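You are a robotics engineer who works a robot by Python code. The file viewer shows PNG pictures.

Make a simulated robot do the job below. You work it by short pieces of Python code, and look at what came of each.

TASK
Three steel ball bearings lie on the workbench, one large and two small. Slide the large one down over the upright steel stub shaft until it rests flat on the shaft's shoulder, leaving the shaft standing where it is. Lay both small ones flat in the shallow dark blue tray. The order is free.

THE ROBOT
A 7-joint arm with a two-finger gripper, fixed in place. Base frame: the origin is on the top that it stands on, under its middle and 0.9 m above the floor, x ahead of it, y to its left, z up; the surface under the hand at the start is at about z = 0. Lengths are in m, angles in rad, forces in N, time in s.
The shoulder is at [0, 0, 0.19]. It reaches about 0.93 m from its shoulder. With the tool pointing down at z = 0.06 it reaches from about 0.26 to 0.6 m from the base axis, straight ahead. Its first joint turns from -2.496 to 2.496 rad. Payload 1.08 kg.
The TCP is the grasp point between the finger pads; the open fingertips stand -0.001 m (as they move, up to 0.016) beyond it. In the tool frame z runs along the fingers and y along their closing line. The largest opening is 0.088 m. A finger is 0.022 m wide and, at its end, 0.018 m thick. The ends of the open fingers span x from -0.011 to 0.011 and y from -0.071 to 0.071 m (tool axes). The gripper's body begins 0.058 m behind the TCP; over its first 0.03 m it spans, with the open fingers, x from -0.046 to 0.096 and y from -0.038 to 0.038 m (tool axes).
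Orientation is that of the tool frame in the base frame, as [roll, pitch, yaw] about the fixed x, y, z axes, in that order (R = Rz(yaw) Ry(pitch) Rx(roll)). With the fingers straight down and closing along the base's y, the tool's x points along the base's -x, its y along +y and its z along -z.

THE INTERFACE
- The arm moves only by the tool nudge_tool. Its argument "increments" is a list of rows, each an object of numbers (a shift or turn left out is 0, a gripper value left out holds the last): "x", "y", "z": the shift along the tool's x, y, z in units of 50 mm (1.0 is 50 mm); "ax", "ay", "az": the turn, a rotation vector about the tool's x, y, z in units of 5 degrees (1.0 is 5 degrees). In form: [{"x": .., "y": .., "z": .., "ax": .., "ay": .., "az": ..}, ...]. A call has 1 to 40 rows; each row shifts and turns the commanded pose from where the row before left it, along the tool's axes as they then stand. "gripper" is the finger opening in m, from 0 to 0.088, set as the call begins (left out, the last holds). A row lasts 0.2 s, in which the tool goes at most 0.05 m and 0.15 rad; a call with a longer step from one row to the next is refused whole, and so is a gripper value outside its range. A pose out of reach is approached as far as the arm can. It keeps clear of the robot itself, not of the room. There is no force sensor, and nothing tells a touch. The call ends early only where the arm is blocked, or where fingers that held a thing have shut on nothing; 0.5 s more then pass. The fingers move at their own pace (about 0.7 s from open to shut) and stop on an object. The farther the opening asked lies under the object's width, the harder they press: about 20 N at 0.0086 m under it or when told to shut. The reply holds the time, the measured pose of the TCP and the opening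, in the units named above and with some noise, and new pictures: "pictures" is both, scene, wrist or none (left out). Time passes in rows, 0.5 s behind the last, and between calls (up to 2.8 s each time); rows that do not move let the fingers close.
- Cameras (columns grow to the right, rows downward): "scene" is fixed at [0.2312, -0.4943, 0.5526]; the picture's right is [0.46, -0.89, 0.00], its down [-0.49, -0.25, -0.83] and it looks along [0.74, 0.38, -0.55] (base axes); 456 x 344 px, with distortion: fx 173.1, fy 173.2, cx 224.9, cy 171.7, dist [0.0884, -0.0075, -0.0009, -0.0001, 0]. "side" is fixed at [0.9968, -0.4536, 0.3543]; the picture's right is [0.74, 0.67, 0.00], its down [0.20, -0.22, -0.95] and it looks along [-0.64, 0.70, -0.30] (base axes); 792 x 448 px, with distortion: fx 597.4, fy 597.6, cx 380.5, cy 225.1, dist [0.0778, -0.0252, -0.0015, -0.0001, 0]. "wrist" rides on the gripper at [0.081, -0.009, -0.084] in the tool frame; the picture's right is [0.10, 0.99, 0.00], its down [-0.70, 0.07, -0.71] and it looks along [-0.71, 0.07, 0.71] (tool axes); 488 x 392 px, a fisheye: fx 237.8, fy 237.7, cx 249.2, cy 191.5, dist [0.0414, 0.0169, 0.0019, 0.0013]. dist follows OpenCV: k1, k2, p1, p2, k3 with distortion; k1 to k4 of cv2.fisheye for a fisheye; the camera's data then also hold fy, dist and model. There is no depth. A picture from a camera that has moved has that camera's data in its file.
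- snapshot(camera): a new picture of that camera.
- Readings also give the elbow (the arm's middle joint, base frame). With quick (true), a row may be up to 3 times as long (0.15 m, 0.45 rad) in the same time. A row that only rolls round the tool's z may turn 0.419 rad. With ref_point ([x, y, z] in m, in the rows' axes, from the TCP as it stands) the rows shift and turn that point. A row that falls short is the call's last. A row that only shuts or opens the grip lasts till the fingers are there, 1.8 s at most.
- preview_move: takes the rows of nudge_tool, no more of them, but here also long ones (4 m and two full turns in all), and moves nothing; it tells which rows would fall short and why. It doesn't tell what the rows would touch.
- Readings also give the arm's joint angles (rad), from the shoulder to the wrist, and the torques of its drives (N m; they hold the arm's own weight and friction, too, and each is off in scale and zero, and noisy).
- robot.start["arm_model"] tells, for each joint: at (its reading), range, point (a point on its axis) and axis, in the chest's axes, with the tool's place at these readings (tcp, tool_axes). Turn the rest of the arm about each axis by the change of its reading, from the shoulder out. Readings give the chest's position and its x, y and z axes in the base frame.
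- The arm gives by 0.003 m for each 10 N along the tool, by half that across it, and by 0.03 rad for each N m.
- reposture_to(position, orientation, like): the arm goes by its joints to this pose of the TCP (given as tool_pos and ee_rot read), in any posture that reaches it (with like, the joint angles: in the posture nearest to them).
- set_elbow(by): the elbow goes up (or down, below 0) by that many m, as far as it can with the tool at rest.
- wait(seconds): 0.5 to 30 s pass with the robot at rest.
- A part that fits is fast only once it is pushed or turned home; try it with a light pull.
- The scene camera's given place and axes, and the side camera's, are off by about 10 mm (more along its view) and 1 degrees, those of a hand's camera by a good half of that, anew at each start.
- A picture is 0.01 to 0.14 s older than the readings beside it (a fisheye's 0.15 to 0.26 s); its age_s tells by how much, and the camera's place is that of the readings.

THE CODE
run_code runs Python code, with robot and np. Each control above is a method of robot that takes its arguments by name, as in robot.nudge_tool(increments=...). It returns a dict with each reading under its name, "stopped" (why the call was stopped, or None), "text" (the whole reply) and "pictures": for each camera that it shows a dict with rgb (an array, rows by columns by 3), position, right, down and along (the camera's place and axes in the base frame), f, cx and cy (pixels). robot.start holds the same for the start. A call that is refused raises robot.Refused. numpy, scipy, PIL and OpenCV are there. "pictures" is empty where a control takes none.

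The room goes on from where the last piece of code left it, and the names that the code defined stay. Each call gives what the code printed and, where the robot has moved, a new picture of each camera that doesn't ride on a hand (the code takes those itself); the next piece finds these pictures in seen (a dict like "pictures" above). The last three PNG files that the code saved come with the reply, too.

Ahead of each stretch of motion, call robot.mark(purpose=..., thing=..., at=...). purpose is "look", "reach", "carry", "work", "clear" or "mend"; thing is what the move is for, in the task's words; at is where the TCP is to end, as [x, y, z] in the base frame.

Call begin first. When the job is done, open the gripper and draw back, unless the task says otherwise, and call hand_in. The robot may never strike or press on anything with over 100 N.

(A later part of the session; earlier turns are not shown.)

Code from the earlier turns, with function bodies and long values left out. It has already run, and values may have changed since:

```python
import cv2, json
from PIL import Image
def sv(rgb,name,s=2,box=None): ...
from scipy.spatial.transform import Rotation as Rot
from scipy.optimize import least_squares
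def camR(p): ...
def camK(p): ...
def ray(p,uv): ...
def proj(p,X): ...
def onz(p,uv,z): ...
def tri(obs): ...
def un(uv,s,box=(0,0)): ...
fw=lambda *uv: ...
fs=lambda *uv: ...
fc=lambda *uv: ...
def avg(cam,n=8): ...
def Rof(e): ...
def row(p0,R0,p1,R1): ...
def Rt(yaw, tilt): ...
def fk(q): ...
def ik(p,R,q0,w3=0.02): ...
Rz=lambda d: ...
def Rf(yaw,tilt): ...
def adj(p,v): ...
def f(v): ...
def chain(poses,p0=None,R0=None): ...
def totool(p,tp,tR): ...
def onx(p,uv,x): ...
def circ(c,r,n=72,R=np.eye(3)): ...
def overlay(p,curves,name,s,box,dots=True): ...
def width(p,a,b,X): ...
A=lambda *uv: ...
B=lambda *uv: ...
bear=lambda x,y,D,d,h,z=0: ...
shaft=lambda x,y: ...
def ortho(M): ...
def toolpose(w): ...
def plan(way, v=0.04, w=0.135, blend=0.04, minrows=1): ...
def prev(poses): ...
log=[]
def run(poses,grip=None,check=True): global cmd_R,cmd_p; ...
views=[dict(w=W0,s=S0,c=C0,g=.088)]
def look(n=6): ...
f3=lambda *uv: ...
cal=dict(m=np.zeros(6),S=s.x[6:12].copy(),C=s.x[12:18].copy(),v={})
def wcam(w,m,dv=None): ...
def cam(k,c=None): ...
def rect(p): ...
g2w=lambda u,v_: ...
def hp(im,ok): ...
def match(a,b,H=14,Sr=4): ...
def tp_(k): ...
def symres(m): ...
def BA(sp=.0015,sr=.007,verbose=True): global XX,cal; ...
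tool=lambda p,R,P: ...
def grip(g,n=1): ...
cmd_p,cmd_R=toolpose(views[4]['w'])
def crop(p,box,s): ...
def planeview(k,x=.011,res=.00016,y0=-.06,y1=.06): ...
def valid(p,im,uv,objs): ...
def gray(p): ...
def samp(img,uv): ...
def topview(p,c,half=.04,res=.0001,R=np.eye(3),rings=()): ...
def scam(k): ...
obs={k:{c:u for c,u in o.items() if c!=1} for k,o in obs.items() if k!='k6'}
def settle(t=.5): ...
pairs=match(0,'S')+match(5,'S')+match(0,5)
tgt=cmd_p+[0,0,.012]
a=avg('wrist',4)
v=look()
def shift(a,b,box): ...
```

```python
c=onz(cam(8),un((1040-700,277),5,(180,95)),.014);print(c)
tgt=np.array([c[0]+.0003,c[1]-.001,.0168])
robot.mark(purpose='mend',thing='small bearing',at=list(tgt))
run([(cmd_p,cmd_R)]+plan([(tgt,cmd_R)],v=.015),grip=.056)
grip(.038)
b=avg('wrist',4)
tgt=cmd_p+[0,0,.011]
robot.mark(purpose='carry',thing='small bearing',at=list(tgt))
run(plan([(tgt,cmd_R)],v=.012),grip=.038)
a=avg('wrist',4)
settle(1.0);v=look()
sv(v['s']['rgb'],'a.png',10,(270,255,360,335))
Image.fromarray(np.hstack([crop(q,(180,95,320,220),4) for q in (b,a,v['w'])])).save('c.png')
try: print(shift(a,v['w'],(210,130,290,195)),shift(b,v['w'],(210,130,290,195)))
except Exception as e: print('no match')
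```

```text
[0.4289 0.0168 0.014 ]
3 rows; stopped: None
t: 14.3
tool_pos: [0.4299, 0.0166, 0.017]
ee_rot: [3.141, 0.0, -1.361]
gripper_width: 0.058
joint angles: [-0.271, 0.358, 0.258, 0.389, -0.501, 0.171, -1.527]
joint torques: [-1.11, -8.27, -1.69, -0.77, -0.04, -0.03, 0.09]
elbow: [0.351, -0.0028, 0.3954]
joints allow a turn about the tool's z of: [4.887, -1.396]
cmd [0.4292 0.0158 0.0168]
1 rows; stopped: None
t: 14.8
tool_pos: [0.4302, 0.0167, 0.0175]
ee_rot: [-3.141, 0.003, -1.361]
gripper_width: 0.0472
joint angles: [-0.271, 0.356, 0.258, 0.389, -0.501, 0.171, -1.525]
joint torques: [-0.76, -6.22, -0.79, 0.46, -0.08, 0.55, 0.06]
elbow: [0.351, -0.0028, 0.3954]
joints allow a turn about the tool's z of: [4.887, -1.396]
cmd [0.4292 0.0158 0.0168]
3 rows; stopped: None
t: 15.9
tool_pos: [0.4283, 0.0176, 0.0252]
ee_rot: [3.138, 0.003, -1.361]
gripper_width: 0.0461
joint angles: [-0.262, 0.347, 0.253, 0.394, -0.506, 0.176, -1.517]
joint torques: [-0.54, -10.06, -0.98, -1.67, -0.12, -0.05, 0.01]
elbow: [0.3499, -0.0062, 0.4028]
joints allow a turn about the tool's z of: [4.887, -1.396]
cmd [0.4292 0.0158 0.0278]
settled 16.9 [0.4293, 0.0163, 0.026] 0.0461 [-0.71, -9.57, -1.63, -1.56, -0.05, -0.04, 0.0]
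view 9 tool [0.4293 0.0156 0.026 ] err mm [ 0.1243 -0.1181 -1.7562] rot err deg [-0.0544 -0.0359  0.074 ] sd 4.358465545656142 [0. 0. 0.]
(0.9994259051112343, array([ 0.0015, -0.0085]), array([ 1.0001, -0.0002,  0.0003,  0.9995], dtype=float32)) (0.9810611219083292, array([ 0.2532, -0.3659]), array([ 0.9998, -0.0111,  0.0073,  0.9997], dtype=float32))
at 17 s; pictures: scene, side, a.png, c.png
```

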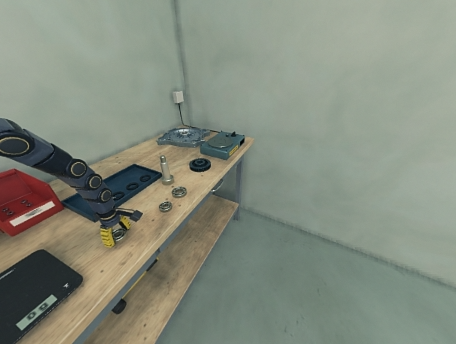

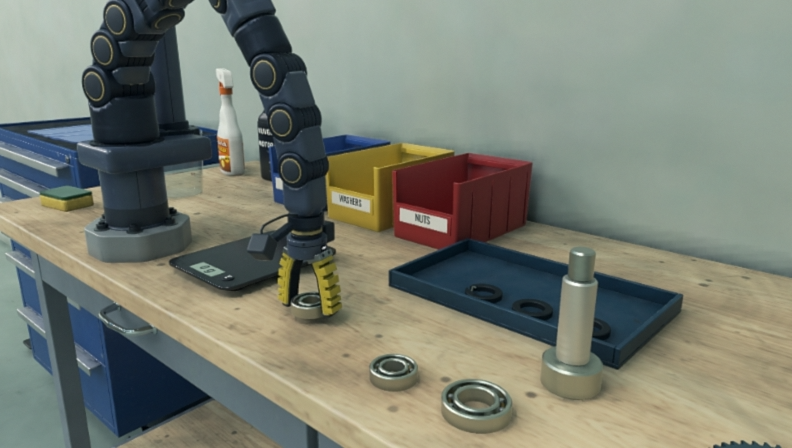

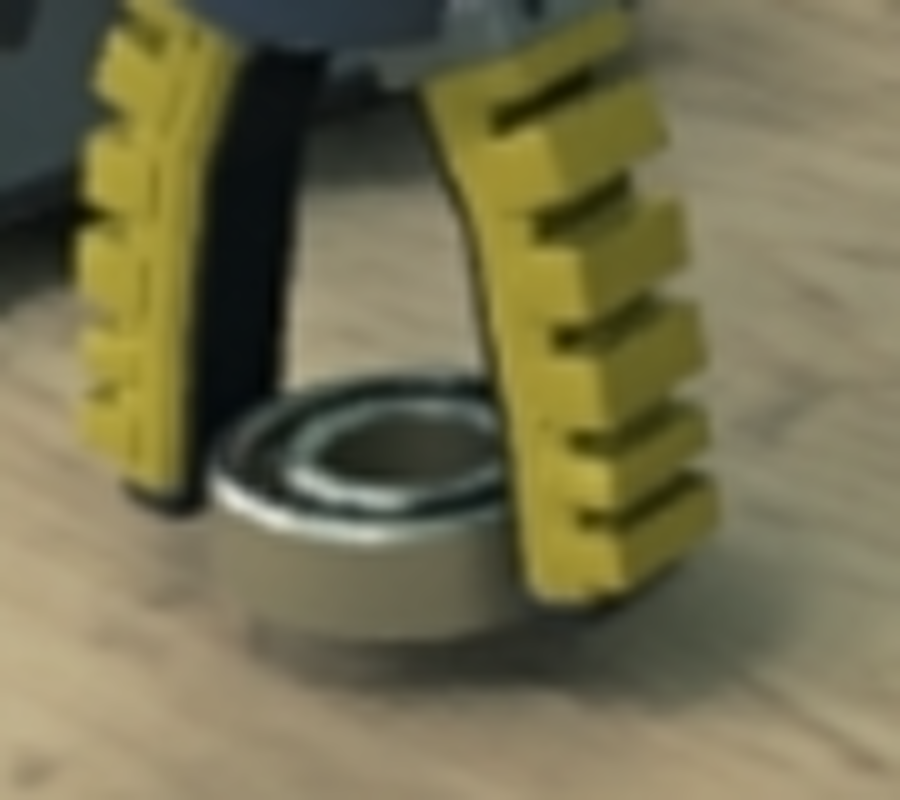

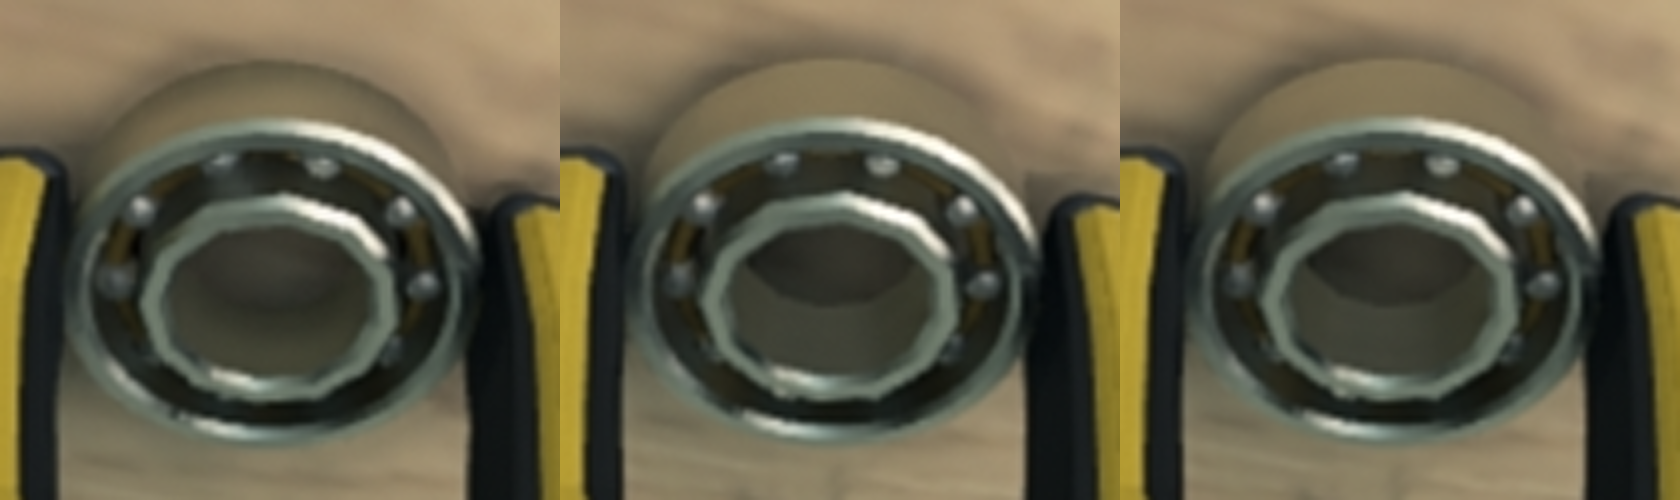

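```python
tgt=[.492,.232,.028]
robot.mark(purpose='carry',thing='small bearing',at=tgt)
run(plan([([.445,.07,.06],Rt(112,0)),([.491,.228,.06],Rt(139,0)),(tgt,Rt(140,0))],v=.028,blend=.02),grip=.038)
settle();v=look()
sv(v['w']['rgb'],'w.png',2.5);sv(255*(v['s']['rgb']/255)**.7,'a.png',7,(380,200,540,330))
```

```text
12 rows; stopped: None
t: 19.7
tool_pos: [0.4904, 0.2342, 0.0285]
ee_rot: [-3.135, 0.001, -0.701]
gripper_width: 0.0461
joint angles: [-0.679, 0.466, 0.173, 0.176, -0.066, 0.34, -2.068]
joint torques: [-1.09, -11.8, -0.7, -2.8, -0.1, -0.06, 0.06]
elbow: [0.3515, 0.1794, 0.3549]
joints allow a turn about the tool's z of: [5.236, -1.047]
cmd [0.492 0.232 0.028]
settled 20.2 [0.4905, 0.2341, 0.0288] 0.0461 [-0.94, -11.71, -0.56, -2.79, -0.1, -0.1, 0.0]
view 10 tool [0.4928 0.2335 0.0294] err mm [0.8066 1.4807 1.3953] rot err deg [ 0.1521 -0.3907 -0.0848] sd 2.983683233771987 [0. 0. 0.]
at 20 s; pictures: scene, side, w.png, a.png
```

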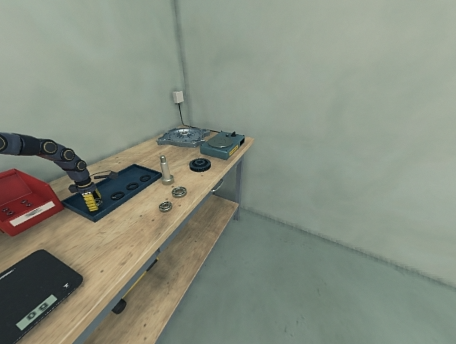

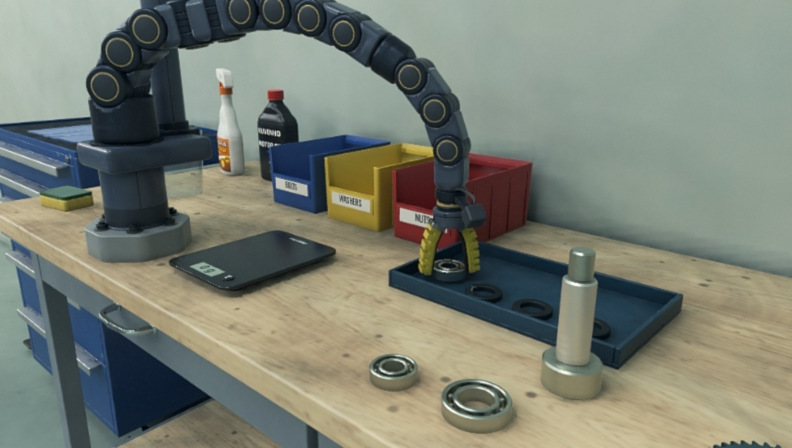

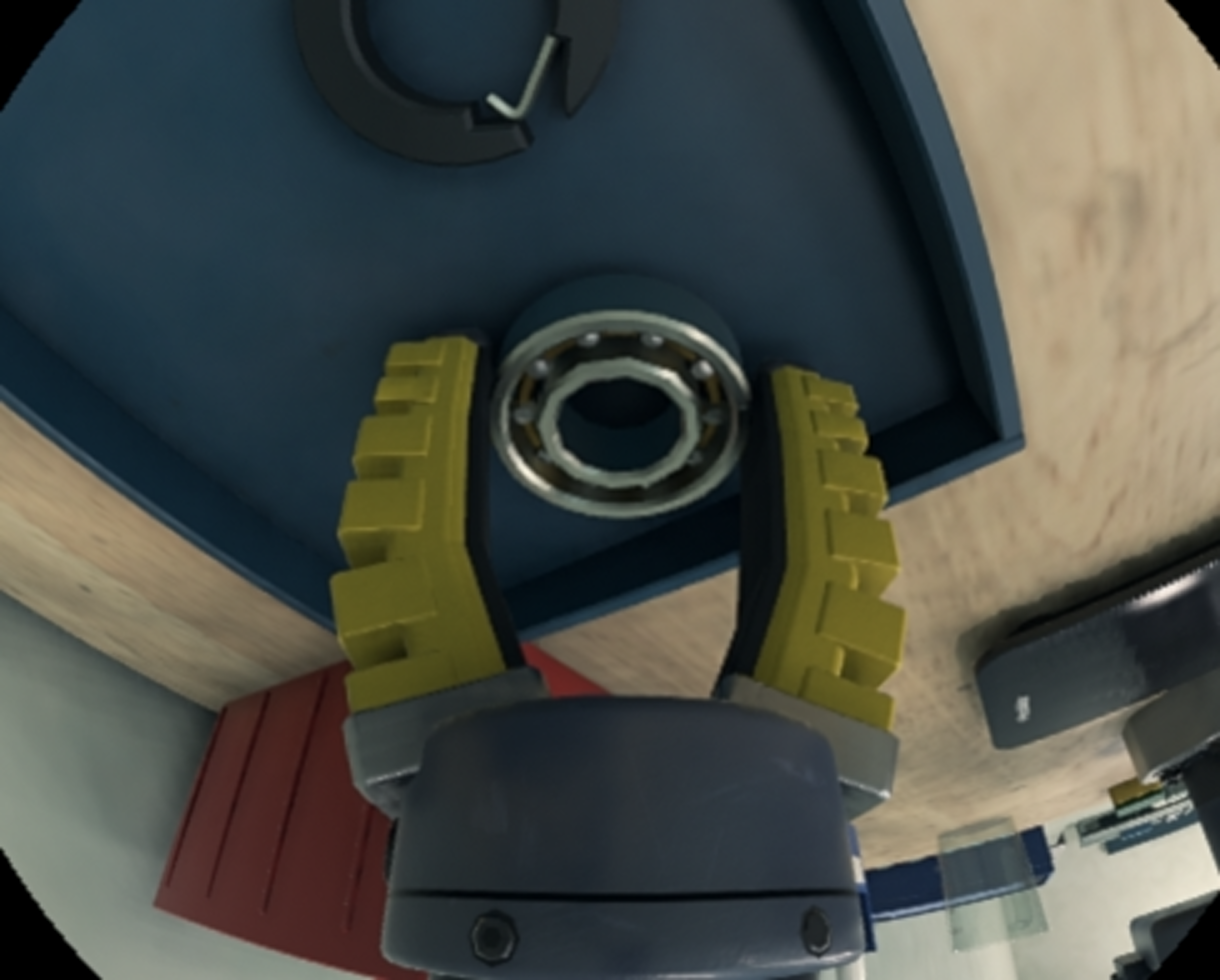

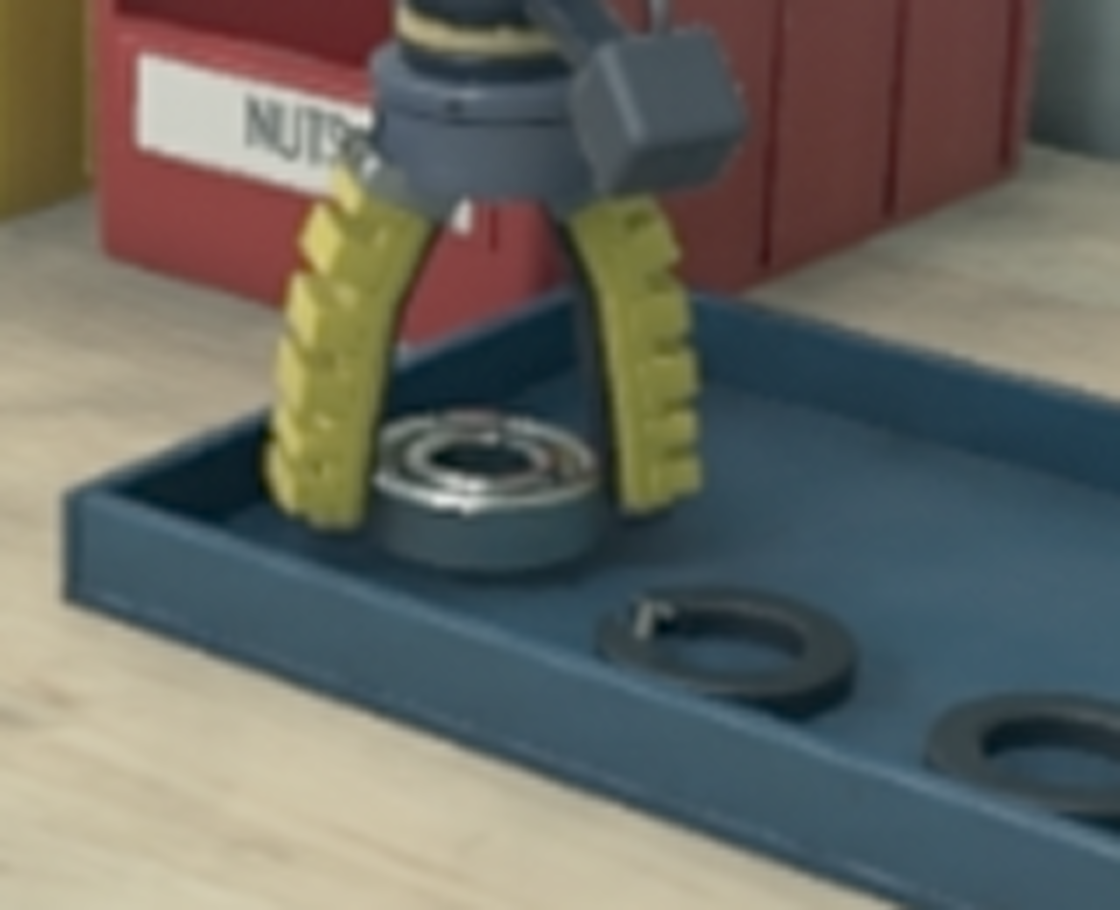

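```python
T=onz(cam(10),fw(1001,440),.025);d=ray(cam(10),fw(965,398));o=cam(10)['position']
t=np.dot(T[:2]-o[:2],d[:2])/np.dot(d[:2],d[:2]);zf=(o+t*d)[2];print('floor',zf,T,onz(cam(10),fw(1024,445),.025))
zf=float(np.clip(zf,.004,.007))
tgt=[.492,.232,zf+.0162]
robot.mark(purpose='carry',thing='small bearing',at=tgt)
run(plan([(tgt,cmd_R)],v=.012),grip=.038)
print(toolpose(robot.snapshot(camera='wrist')['pictures']['wrist'])[0])
for tilt in (30,40,50):
  for dy in (-12,-20):
    P=[([.495,.225,.08],Rt(140,0)),([.58,-.012,.07],Rf(-2+dy,tilt)),([.603,-.017,.018],Rf(-2+dy,tilt)),([.603,0,.07],Rf(dy,tilt)),([.61,.305,.07],Rf(26+dy,tilt)),([.61,.305,.023],Rf(26+dy,tilt)),([.6,.3,.08],Rf(26+dy,tilt)),([.62,.05,.08],Rf(4+dy,50)),([.695,-.005,.018],Rf(dy,54)),([.69,.03,.175],Rf(3+dy,54)),([.742,.1,.175],Rf(7+dy,54)),([.742,.1,.11],Rf(7+dy,54)),([.742,.1,.046],Rf(7+dy,54))]
    print(tilt,dy,prev(P)[:300])
```

```text
floor 0.007959060492085918 [0.4403 0.1654 0.025 ] [0.4351 0.16   0.025 ]
2 rows; stopped: None
t: 20.9
tool_pos: [0.4916, 0.2331, 0.0241]
ee_rot: [-3.135, 0.001, -0.701]
gripper_width: 0.0461
joint angles: [-0.677, 0.469, 0.173, 0.175, -0.063, 0.339, -2.072]
joint torques: [-0.98, -11.72, -0.99, -2.87, -0.09, -0.13, 0.05]
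elbow: [0.3553, 0.1758, 0.3507]
joints allow a turn about the tool's z of: [5.236, -1.047]
cmd [0.492  0.232  0.0232]
[0.4927 0.2326 0.0237]
30 -12 every row is in reach
30 -20 would fall short: row 13 (row 13: joint 2 at its end (1 is at the shoulder); short by 0.022 m and 0.0 rad; no clear posture reaches the last pose from here; it does with the tool turned by [0.157, -0.035, 0.209] rad about the base axes)
40 -12 every row is in reach
40 -20 would fall short: row 13 (row 13: joint 2 at its end (1 is at the shoulder); short by 0.022 m and 0.0 rad; no clear posture reaches the last pose from here; it does with the tool turned by [0.157, -0.035, 0.209] rad about the base axes)
50 -12 every row is in reach
50 -20 would fall short: row 13 (row 13: joint 2 at its end (1 is at the shoulder); short by 0.024 m and 0.0 rad; no clear posture reaches the last pose from here; it does with the tool turned by [0.157, -0.035, 0.209] rad about the base axes)
at 21 s; pictures: scene, side
```

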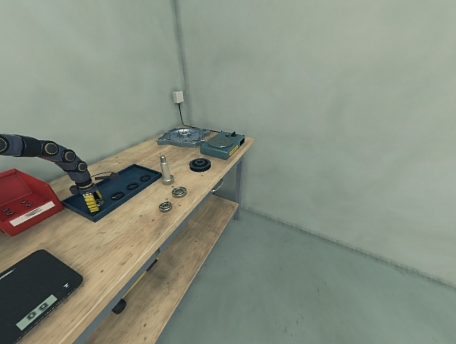

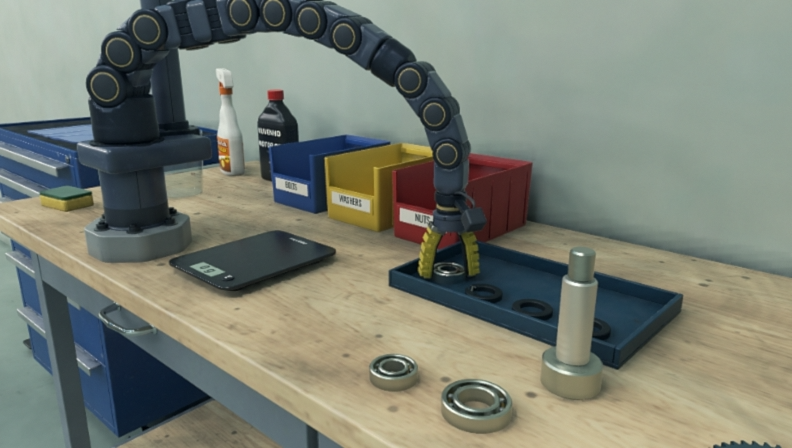

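```python
tgt=[.492,.232,.0212]
robot.mark(purpose='carry',thing='small bearing',at=tgt)
run(plan([(tgt,cmd_R)],v=.012),grip=.038)
print(toolpose(robot.snapshot(camera='wrist')['pictures']['wrist'])[0])
hv=lambda d:np.array([np.cos(np.radians(d)),np.sin(np.radians(d)),0])
g2=np.r_[XX['s2'][:2],.019]-.002*hv(-14)
tgt=g2-.012*hv(-14)+[0,0,.03]
robot.mark(purpose='clear',thing='small bearing',at=list(cmd_p))
grip(.055)
robot.mark(purpose='reach',thing='second small bearing',at=list(tgt))
run(plan([([.494,.228,.08],Rt(140,0)),([.575,.02,.085],Rf(-15,27)),(tgt,Rf(-14,30))],v=.035,blend=.03),grip=.055)
settle();v=look()
sv(v['w']['rgb'],'w.png',2.5);sv(v['s']['rgb'],'a.png',4,(260,200,560,440))
```

```text
1 rows; stopped: None
t: 21.7
tool_pos: [0.4911, 0.2344, 0.0221]
ee_rot: [-3.139, -0.001, -0.701]
gripper_width: 0.0469
joint angles: [-0.677, 0.473, 0.171, 0.171, -0.058, 0.344, -2.072]
joint torques: [-0.78, -6.88, -0.81, -0.12, -0.06, 0.03, 0.01]
elbow: [0.3531, 0.1812, 0.3506]
joints allow a turn about the tool's z of: [5.236, -1.047]
cmd [0.492  0.232  0.0212]
[0.4928 0.2316 0.024 ]
1 rows; stopped: None
t: 22.5
tool_pos: [0.4923, 0.2329, 0.0214]
ee_rot: [-3.139, -0.001, -0.701]
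gripper_width: 0.0567
joint angles: [-0.677, 0.473, 0.171, 0.169, -0.058, 0.344, -2.072]
joint torques: [-1.17, -9.62, -0.87, -1.76, -0.14, -0.01, 0.01]
elbow: [0.3545, 0.1797, 0.3487]
joints allow a turn about the tool's z of: [5.236, -1.047]
cmd [0.492  0.232  0.0212]
12 rows; stopped: None
t: 25.5
tool_pos: [0.5925, -0.0129, 0.0484]
ee_rot: [-3.135, -0.522, -0.251]
gripper_width: 0.0567
joint angles: [-0.11, 0.407, 0.07, 0.312, -0.763, 0.072, -2.215]
joint torques: [-0.78, -9.63, -0.84, -1.75, -0.22, -0.18, 0.08]
elbow: [0.3753, 0.0117, 0.3769]
joints allow a turn about the tool's z of: [6.109, -0.698]
cmd [ 0.5929 -0.0144  0.049 ]
settled 26.0 [0.5927, -0.0128, 0.0486] 0.0567 [-1.0, -9.43, -0.82, -1.83, -0.14, -0.17, 0.05]
view 11 tool [ 0.5932 -0.0112  0.0488] err mm [ 0.2674  3.1618 -0.1542] rot err deg [ 0.2322 -0.0972 -0.0367] sd 2.638447694542104 [0. 0. 0.]
at 26 s; pictures: scene, side, w.png, a.png
```

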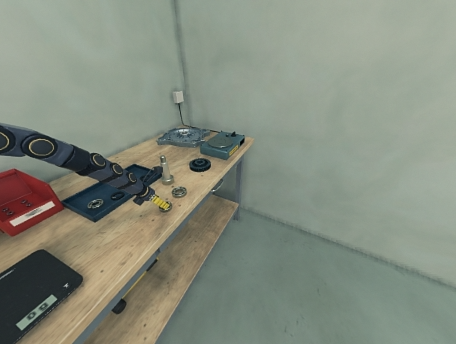

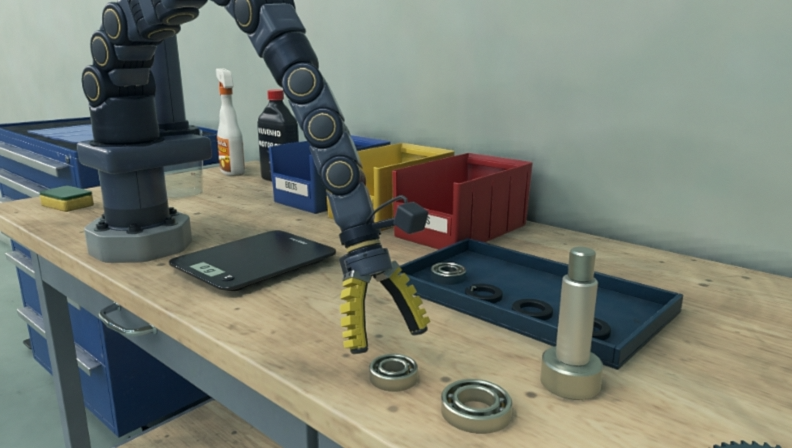

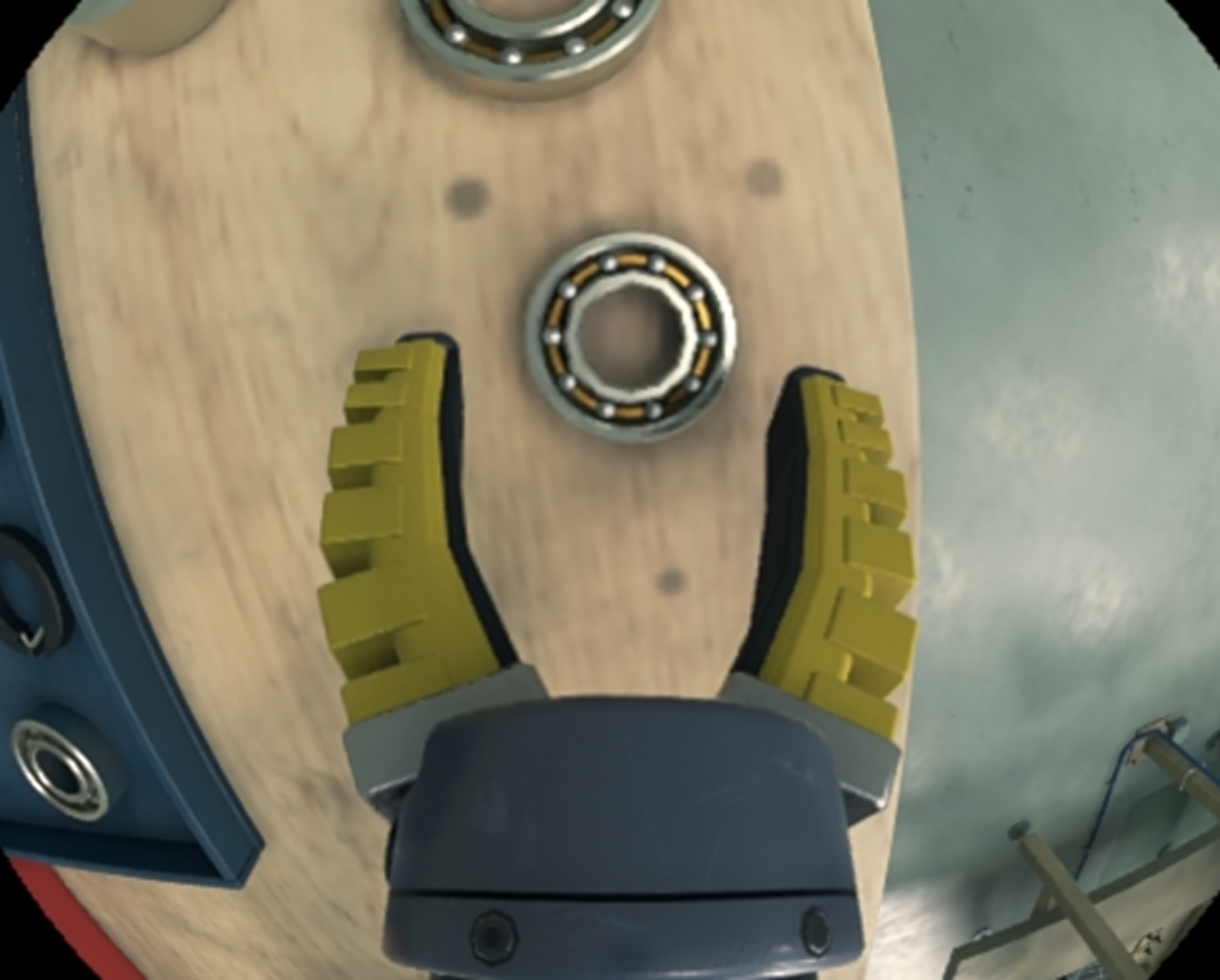

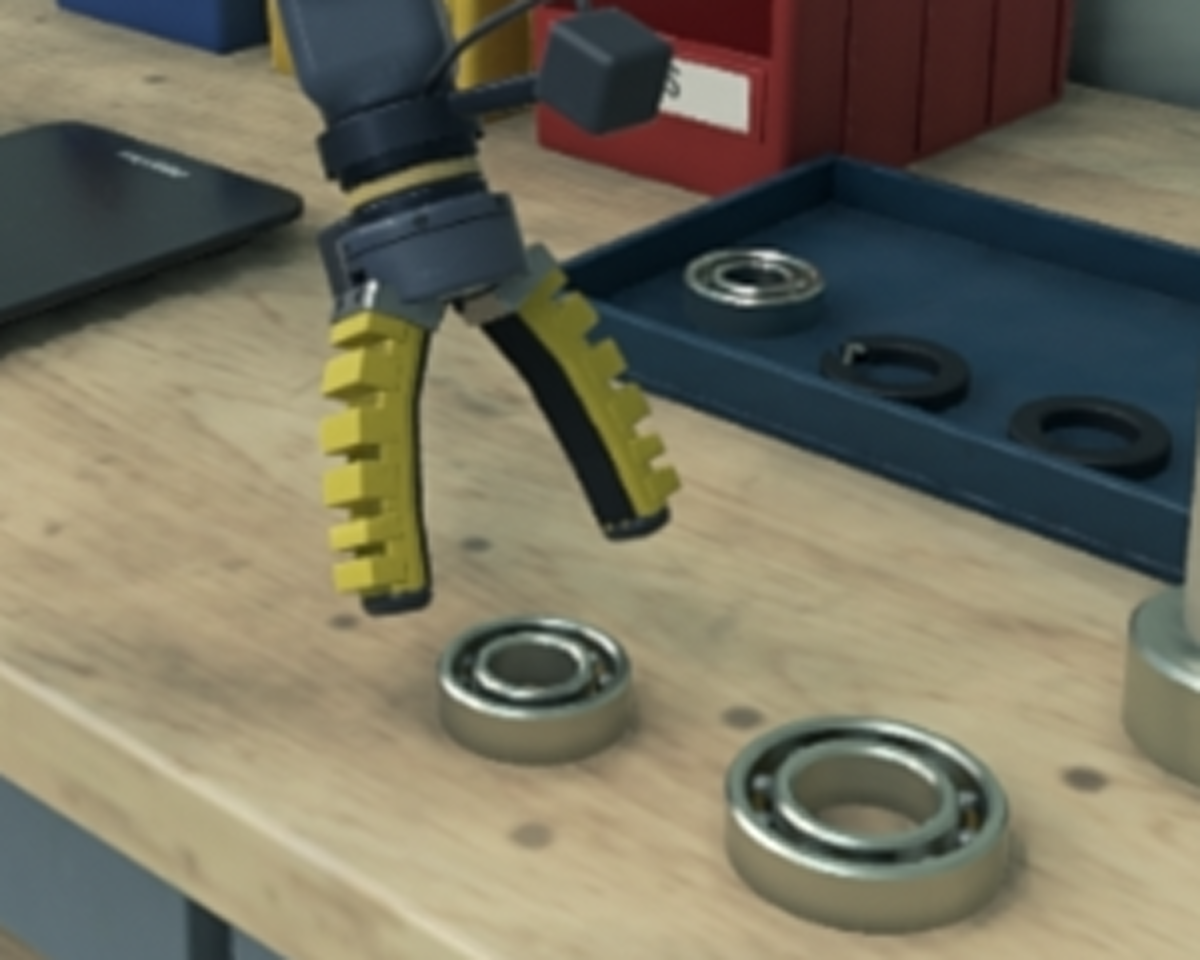

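```python
def BA(sp=.0007,sr=.002,verbose=True):
    global cal,XX
    ks=list(obs);X0=np.array([XX[k] if k in XX else tri([(cam(c),uv) for c,uv in obs[k].items()])[0] for k in ks])
    keys=sorted({c for k in ks for c in obs[k]}|{q[0] for q in pairs}|{q[2] for q in pairs},key=str)
    act=[k for k in keys if not isinstance(k,str)];nv=len(act)
    def unp(v): return dict(m=v[:6],S=v[6:12],C=v[12:18],v={k:v[19+6*i:25+6*i] for i,k in enumerate(act)},z=v[18])
    idx={c:[i for i,k in enumerate(ks) if c in obs[k]] for c in keys};uvs={c:np.array([obs[ks[i]][c] for i in idx[c]]) for c in keys}
    def f(v):
        c=unp(v);X=v[19+6*nv:].reshape(-1,3);cs={k:cam(k,c) for k in keys};r=[]
        for k in keys:
            if idx[k]: r.append(((proj(cs[k],X[idx[k]])-uvs[k])/.5).ravel())
        for a,ua,b,ub in pairs:
            A_,B_=onz(cs[a],ua,c['z']),onz(cs[b],ub,c['z'])
            wa=(cs[a]['f']/np.linalg.norm(A_-cs[a]['position'],axis=1))[:,None]**2;wb=(cs[b]['f']/np.linalg.norm(B_-cs[b]['position'],axis=1))[:,None]**2
            M=(A_*wa+B_*wb)/(wa+wb)
            r.append(((proj(cs[a],M)-ua)/.25).ravel());r.append(((proj(cs[b],M)-ub)/.25).ravel())
        r.append(symres(c['m']))
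        r=np.concatenate(r);r=np.sign(r)*np.sqrt(2*(np.sqrt(1+r*r)-1))
        return np.concatenate([r,v[:19]/np.r_[[.006]*3,[.008]*3,[.012]*3,[.015]*3,[.012]*3,[.015]*3,.0001],v[19:19+6*nv]/np.tile([sp]*3+[sr]*3,nv),[(X[i,2]-c['z'])/.0002 for i,k in enumerate(ks) if k[0]=='k']])
    v0=np.concatenate([cal['m'],cal['S'],cal['C'],[cal.get('z',0)]]+[cal['v'].get(i,np.zeros(6)) for i in act]+[X0.ravel()])
    s=least_squares(f,v0,x_scale=.001,max_nfev=15);cal=unp(s.x);XX=dict(zip(ks,s.x[19+6*nv:].reshape(-1,3)))
    sd=np.sqrt(np.diag(np.linalg.pinv(s.jac.T@s.jac)))
    if verbose:
        print('cost',s.cost,len(s.fun));print('m',cal['m'],'sd',sd[:6]);print('S',cal['S'],'sd',sd[6:12]);[print(i,x) for i,x in cal['v'].items()]
        print({k:XX[k] for k in ('s2','L','top','trayA','trayB','trayC','trayD')})
obs['s2'][11]=fw(632,337);obs['trayA'][10]=fw(1024,445);obs['trayA'][11]=fw(242,889)
pairs=match(0,'S')+match(5,'S')+match(0,5)+match(6,'S',Sr=6)+match(9,'S',Sr=6)+match(10,'S',Sr=6)+match(11,'S',Sr=6)
BA()
print([onz(cam(0),f3(*uv),.011) for uv in [(904,375),(877,469),(854,549),(946,377),(915,470)]])
print(onz(cam(11),fw(632,337),.014))
```

```text
0 S 150 [-0.0213 -0.0137] [0.1098 0.082 ]
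5 S 77 [ 0.023 -0.008] [0.1496 0.0648]
0 5 82 [ 0.0191 -0.018 ] [0.0843 0.0916]
6 S 57 [-0.3393 -2.031 ] [1.2502 0.8639]
9 S 74 [-0.0497 -0.2844] [0.1985 0.2155]
10 S 13 [0.8892 1.9179] [0.4438 0.2076]
11 S 35 [-0.3063 -1.9432] [0.3562 0.5782]
cost 56.7651543553756 2111
m [-0.0099  0.0011 -0.0003 -0.0035 -0.0051 -0.0091] sd [0.0005 0.0003 0.0004 0.001  0.0011 0.0021]
S [-0.0119  0.0132 -0.0045  0.0002  0.004   0.0116] sd [0.0017 0.0016 0.0008 0.0004 0.0004 0.0022]
0 [-0.0004 -0.0001  0.0006  0.0019  0.0013  0.0018]
10 [-0.0001  0.0003 -0.0002  0.0004 -0.0008 -0.0007]
11 [-0.0007 -0.0002 -0.0002 -0.0008 -0.0002 -0.0006]
5 [ 0.0001  0.0003 -0.0005  0.0003 -0.0011 -0.0007]
6 [ 0.0006 -0.0003 -0.0008  0.0019 -0.0006 -0.0006]
9 [ 0.0005 -0.      0.0008  0.0002  0.0006  0.0001]
{'s2': array([ 0.6069, -0.0179,  0.0138]), 'L': array([ 0.7043, -0.0054,  0.0142]), 'top': array([0.7494, 0.1004, 0.1483]), 'trayA': array([0.4361, 0.1615, 0.0247]), 'trayB': array([0.7714, 0.1622, 0.0248]), 'trayC': array([0.7737, 0.3611, 0.0236]), 'trayD': array([0.4357, 0.3601, 0.023 ])}
[array([0.5635, 0.2158, 0.011 ]), array([0.6367, 0.2152, 0.011 ]), array([0.7113, 0.2153, 0.011 ]), array([0.5608, 0.2424, 0.011 ]), array([0.6341, 0.2415, 0.011 ])]
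[ 0.607 -0.018  0.014]
at 26 s; pictures: none, as the robot has not moved
```

```python
def tnow():
    p,R=toolpose(robot.snapshot(camera='wrist')['pictures']['wrist']);print('now',p,'err mm',((p-cmd_p)*1e3).round(2),'deg',np.degrees(Rot.from_matrix(R@cmd_R.T).as_rotvec()).round(2));return p,R
tgt=np.array([.6074,-.0178-.0015,.0195])-.002*hv(-14)
robot.mark(purpose='reach',thing='second small bearing',at=list(tgt))
run(plan([(tgt,Rf(-14,30))],v=.02),grip=.055);tnow()
grip(.038);tnow()
settle();v=look()
sv(v['w']['rgb'],'w.png',2.5);sv(v['s']['rgb'],'a.png',8,(330,280,460,400))
```

```text
4 rows; stopped: None
t: 27.2
tool_pos: [0.6042, -0.0181, 0.0185]
ee_rot: [-3.135, -0.522, -0.251]
gripper_width: 0.0567
joint angles: [-0.103, 0.447, 0.068, 0.276, -0.628, 0.073, -2.351]
joint torques: [-0.97, -10.29, -0.33, -2.02, -0.22, -0.25, 0.03]
elbow: [0.3844, 0.0116, 0.3475]
joints allow a turn about the tool's z of: [6.283, -0.698]
cmd [ 0.6055 -0.0188  0.0195]
now [ 0.6069 -0.0181  0.0187] err mm [ 1.43  0.69 -0.82] deg [ 0.19 -0.04 -0.04]
1 rows; stopped: None
t: 28.3
tool_pos: [0.6055, -0.0174, 0.0189]
ee_rot: [-3.135, -0.522, -0.252]
gripper_width: 0.045
joint angles: [-0.103, 0.447, 0.068, 0.276, -0.625, 0.073, -2.353]
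joint torques: [-0.9, -5.47, 0.19, 1.5, -0.18, 0.53, 0.11]
elbow: [0.3868, 0.007, 0.3478]
joints allow a turn about the tool's z of: [6.283, -0.698]
cmd [ 0.6055 -0.0188  0.0195]
now [ 0.6075 -0.0179  0.0191] err mm [ 2.08  0.94 -0.36] deg [ 0.21 -0.12 -0.05]
settled 28.8 [0.6055, -0.0174, 0.0189] 0.0452 [-0.89, -5.02, -0.65, 1.47, -0.09, 0.67, 0.0]
view 12 tool [ 0.6075 -0.0179  0.0191] err mm [ 2.0861  0.929  -0.3648] rot err deg [ 0.2025 -0.1188 -0.0502] sd 6.218348221078508 [0. 0. 0.]
at 29 s; pictures: scene, side, w.png, a.png
```

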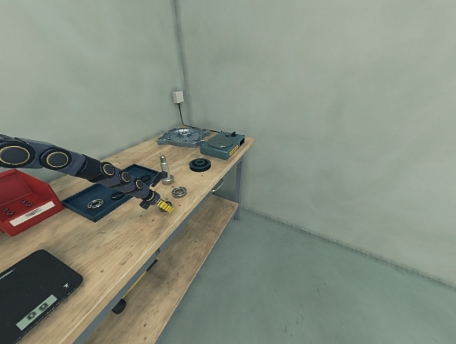

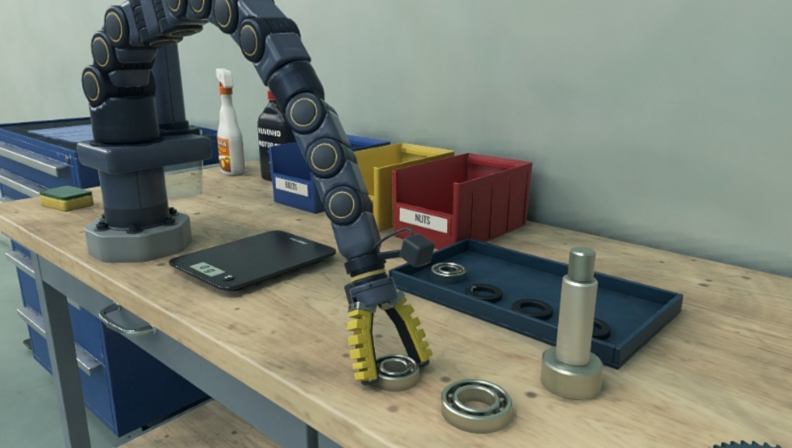

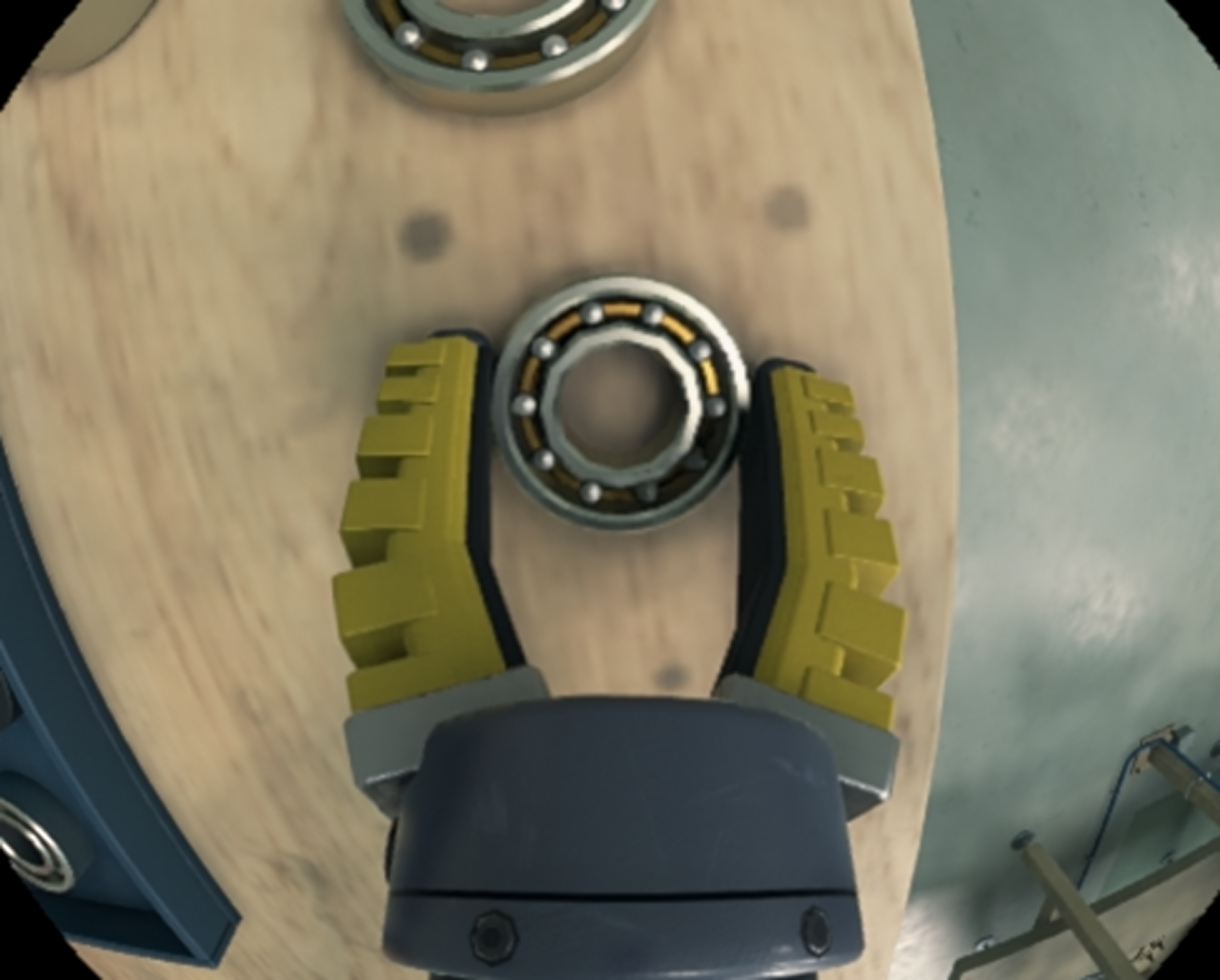

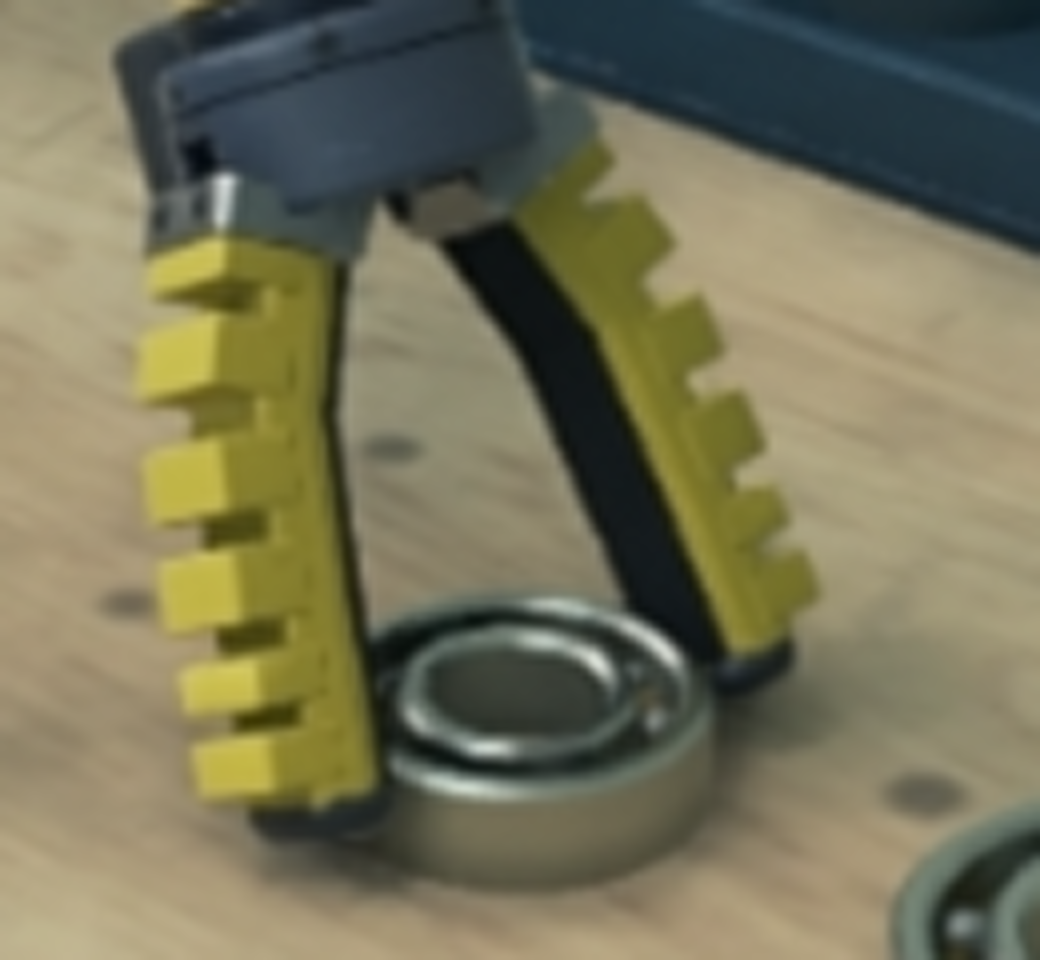

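```python
tgt=np.array([.589,.294,.031])
robot.mark(purpose='carry',thing='second small bearing',at=list(tgt))
run(plan([(cmd_p+[0,0,.012],cmd_R)],v=.012),grip=.038)
a=avg('wrist',3);sh=shift(views[12]['w'],a,(210,125,290,200));print(sh)
if abs(log[-1]['gripper_width']-.045)<.003 and np.abs(sh[1]).max()<2:
    run(plan([([.603,.03,.062],Rf(-9,30)),([.589,.292,.062],Rf(14,30)),(tgt,Rf(14,30))],v=.028,blend=.02),grip=.038)
settle();v=look()
sv(v['w']['rgb'],'w.png',2.5);sv(255*(v['s']['rgb']/255)**.7,'a.png',6,(420,190,620,330))
```

```text
3 rows; stopped: None
t: 29.7
tool_pos: [0.6062, -0.0174, 0.0312]
ee_rot: [-3.135, -0.522, -0.252]
gripper_width: 0.0444
joint angles: [-0.091, 0.436, 0.061, 0.281, -0.597, 0.079, -2.377]
joint torques: [-0.84, -11.46, -0.65, -3.3, -0.05, -0.52, 0.0]
elbow: [0.384, 0.0092, 0.3578]
joints allow a turn about the tool's z of: [6.283, -0.698]
cmd [ 0.6055 -0.0188  0.0315]
(0.9876766826983843, array([-0.0307, -0.2396]), array([ 0.9992, -0.0002, -0.0002,  0.9981], dtype=float32))
15 rows; stopped: None
t: 33.2
tool_pos: [0.5894, 0.2951, 0.0313]
ee_rot: [-3.14, -0.524, 0.243]
gripper_width: 0.0444
joint angles: [-0.422, 0.508, -0.065, 0.15, -0.286, 0.178, -2.621]
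joint torques: [-0.63, -12.86, 0.02, -4.03, -0.27, -0.58, 0.03]
elbow: [0.354, 0.1938, 0.3211]
joints allow a turn about the tool's z of: [6.109, -0.524]
cmd [0.589 0.294 0.031]
settled 33.7 [0.5895, 0.2947, 0.0317] 0.0444 [-0.76, -12.92, -0.27, -4.07, -0.27, -0.66, 0.02]
view 13 tool [0.5897 0.2959 0.0332] err mm [0.7291 1.9347 2.1988] rot err deg [ 0.1159 -0.162   0.0482] sd 4.335426179202032 [0. 0. 0.]
at 34 s; pictures: scene, side, w.png, a.png
```

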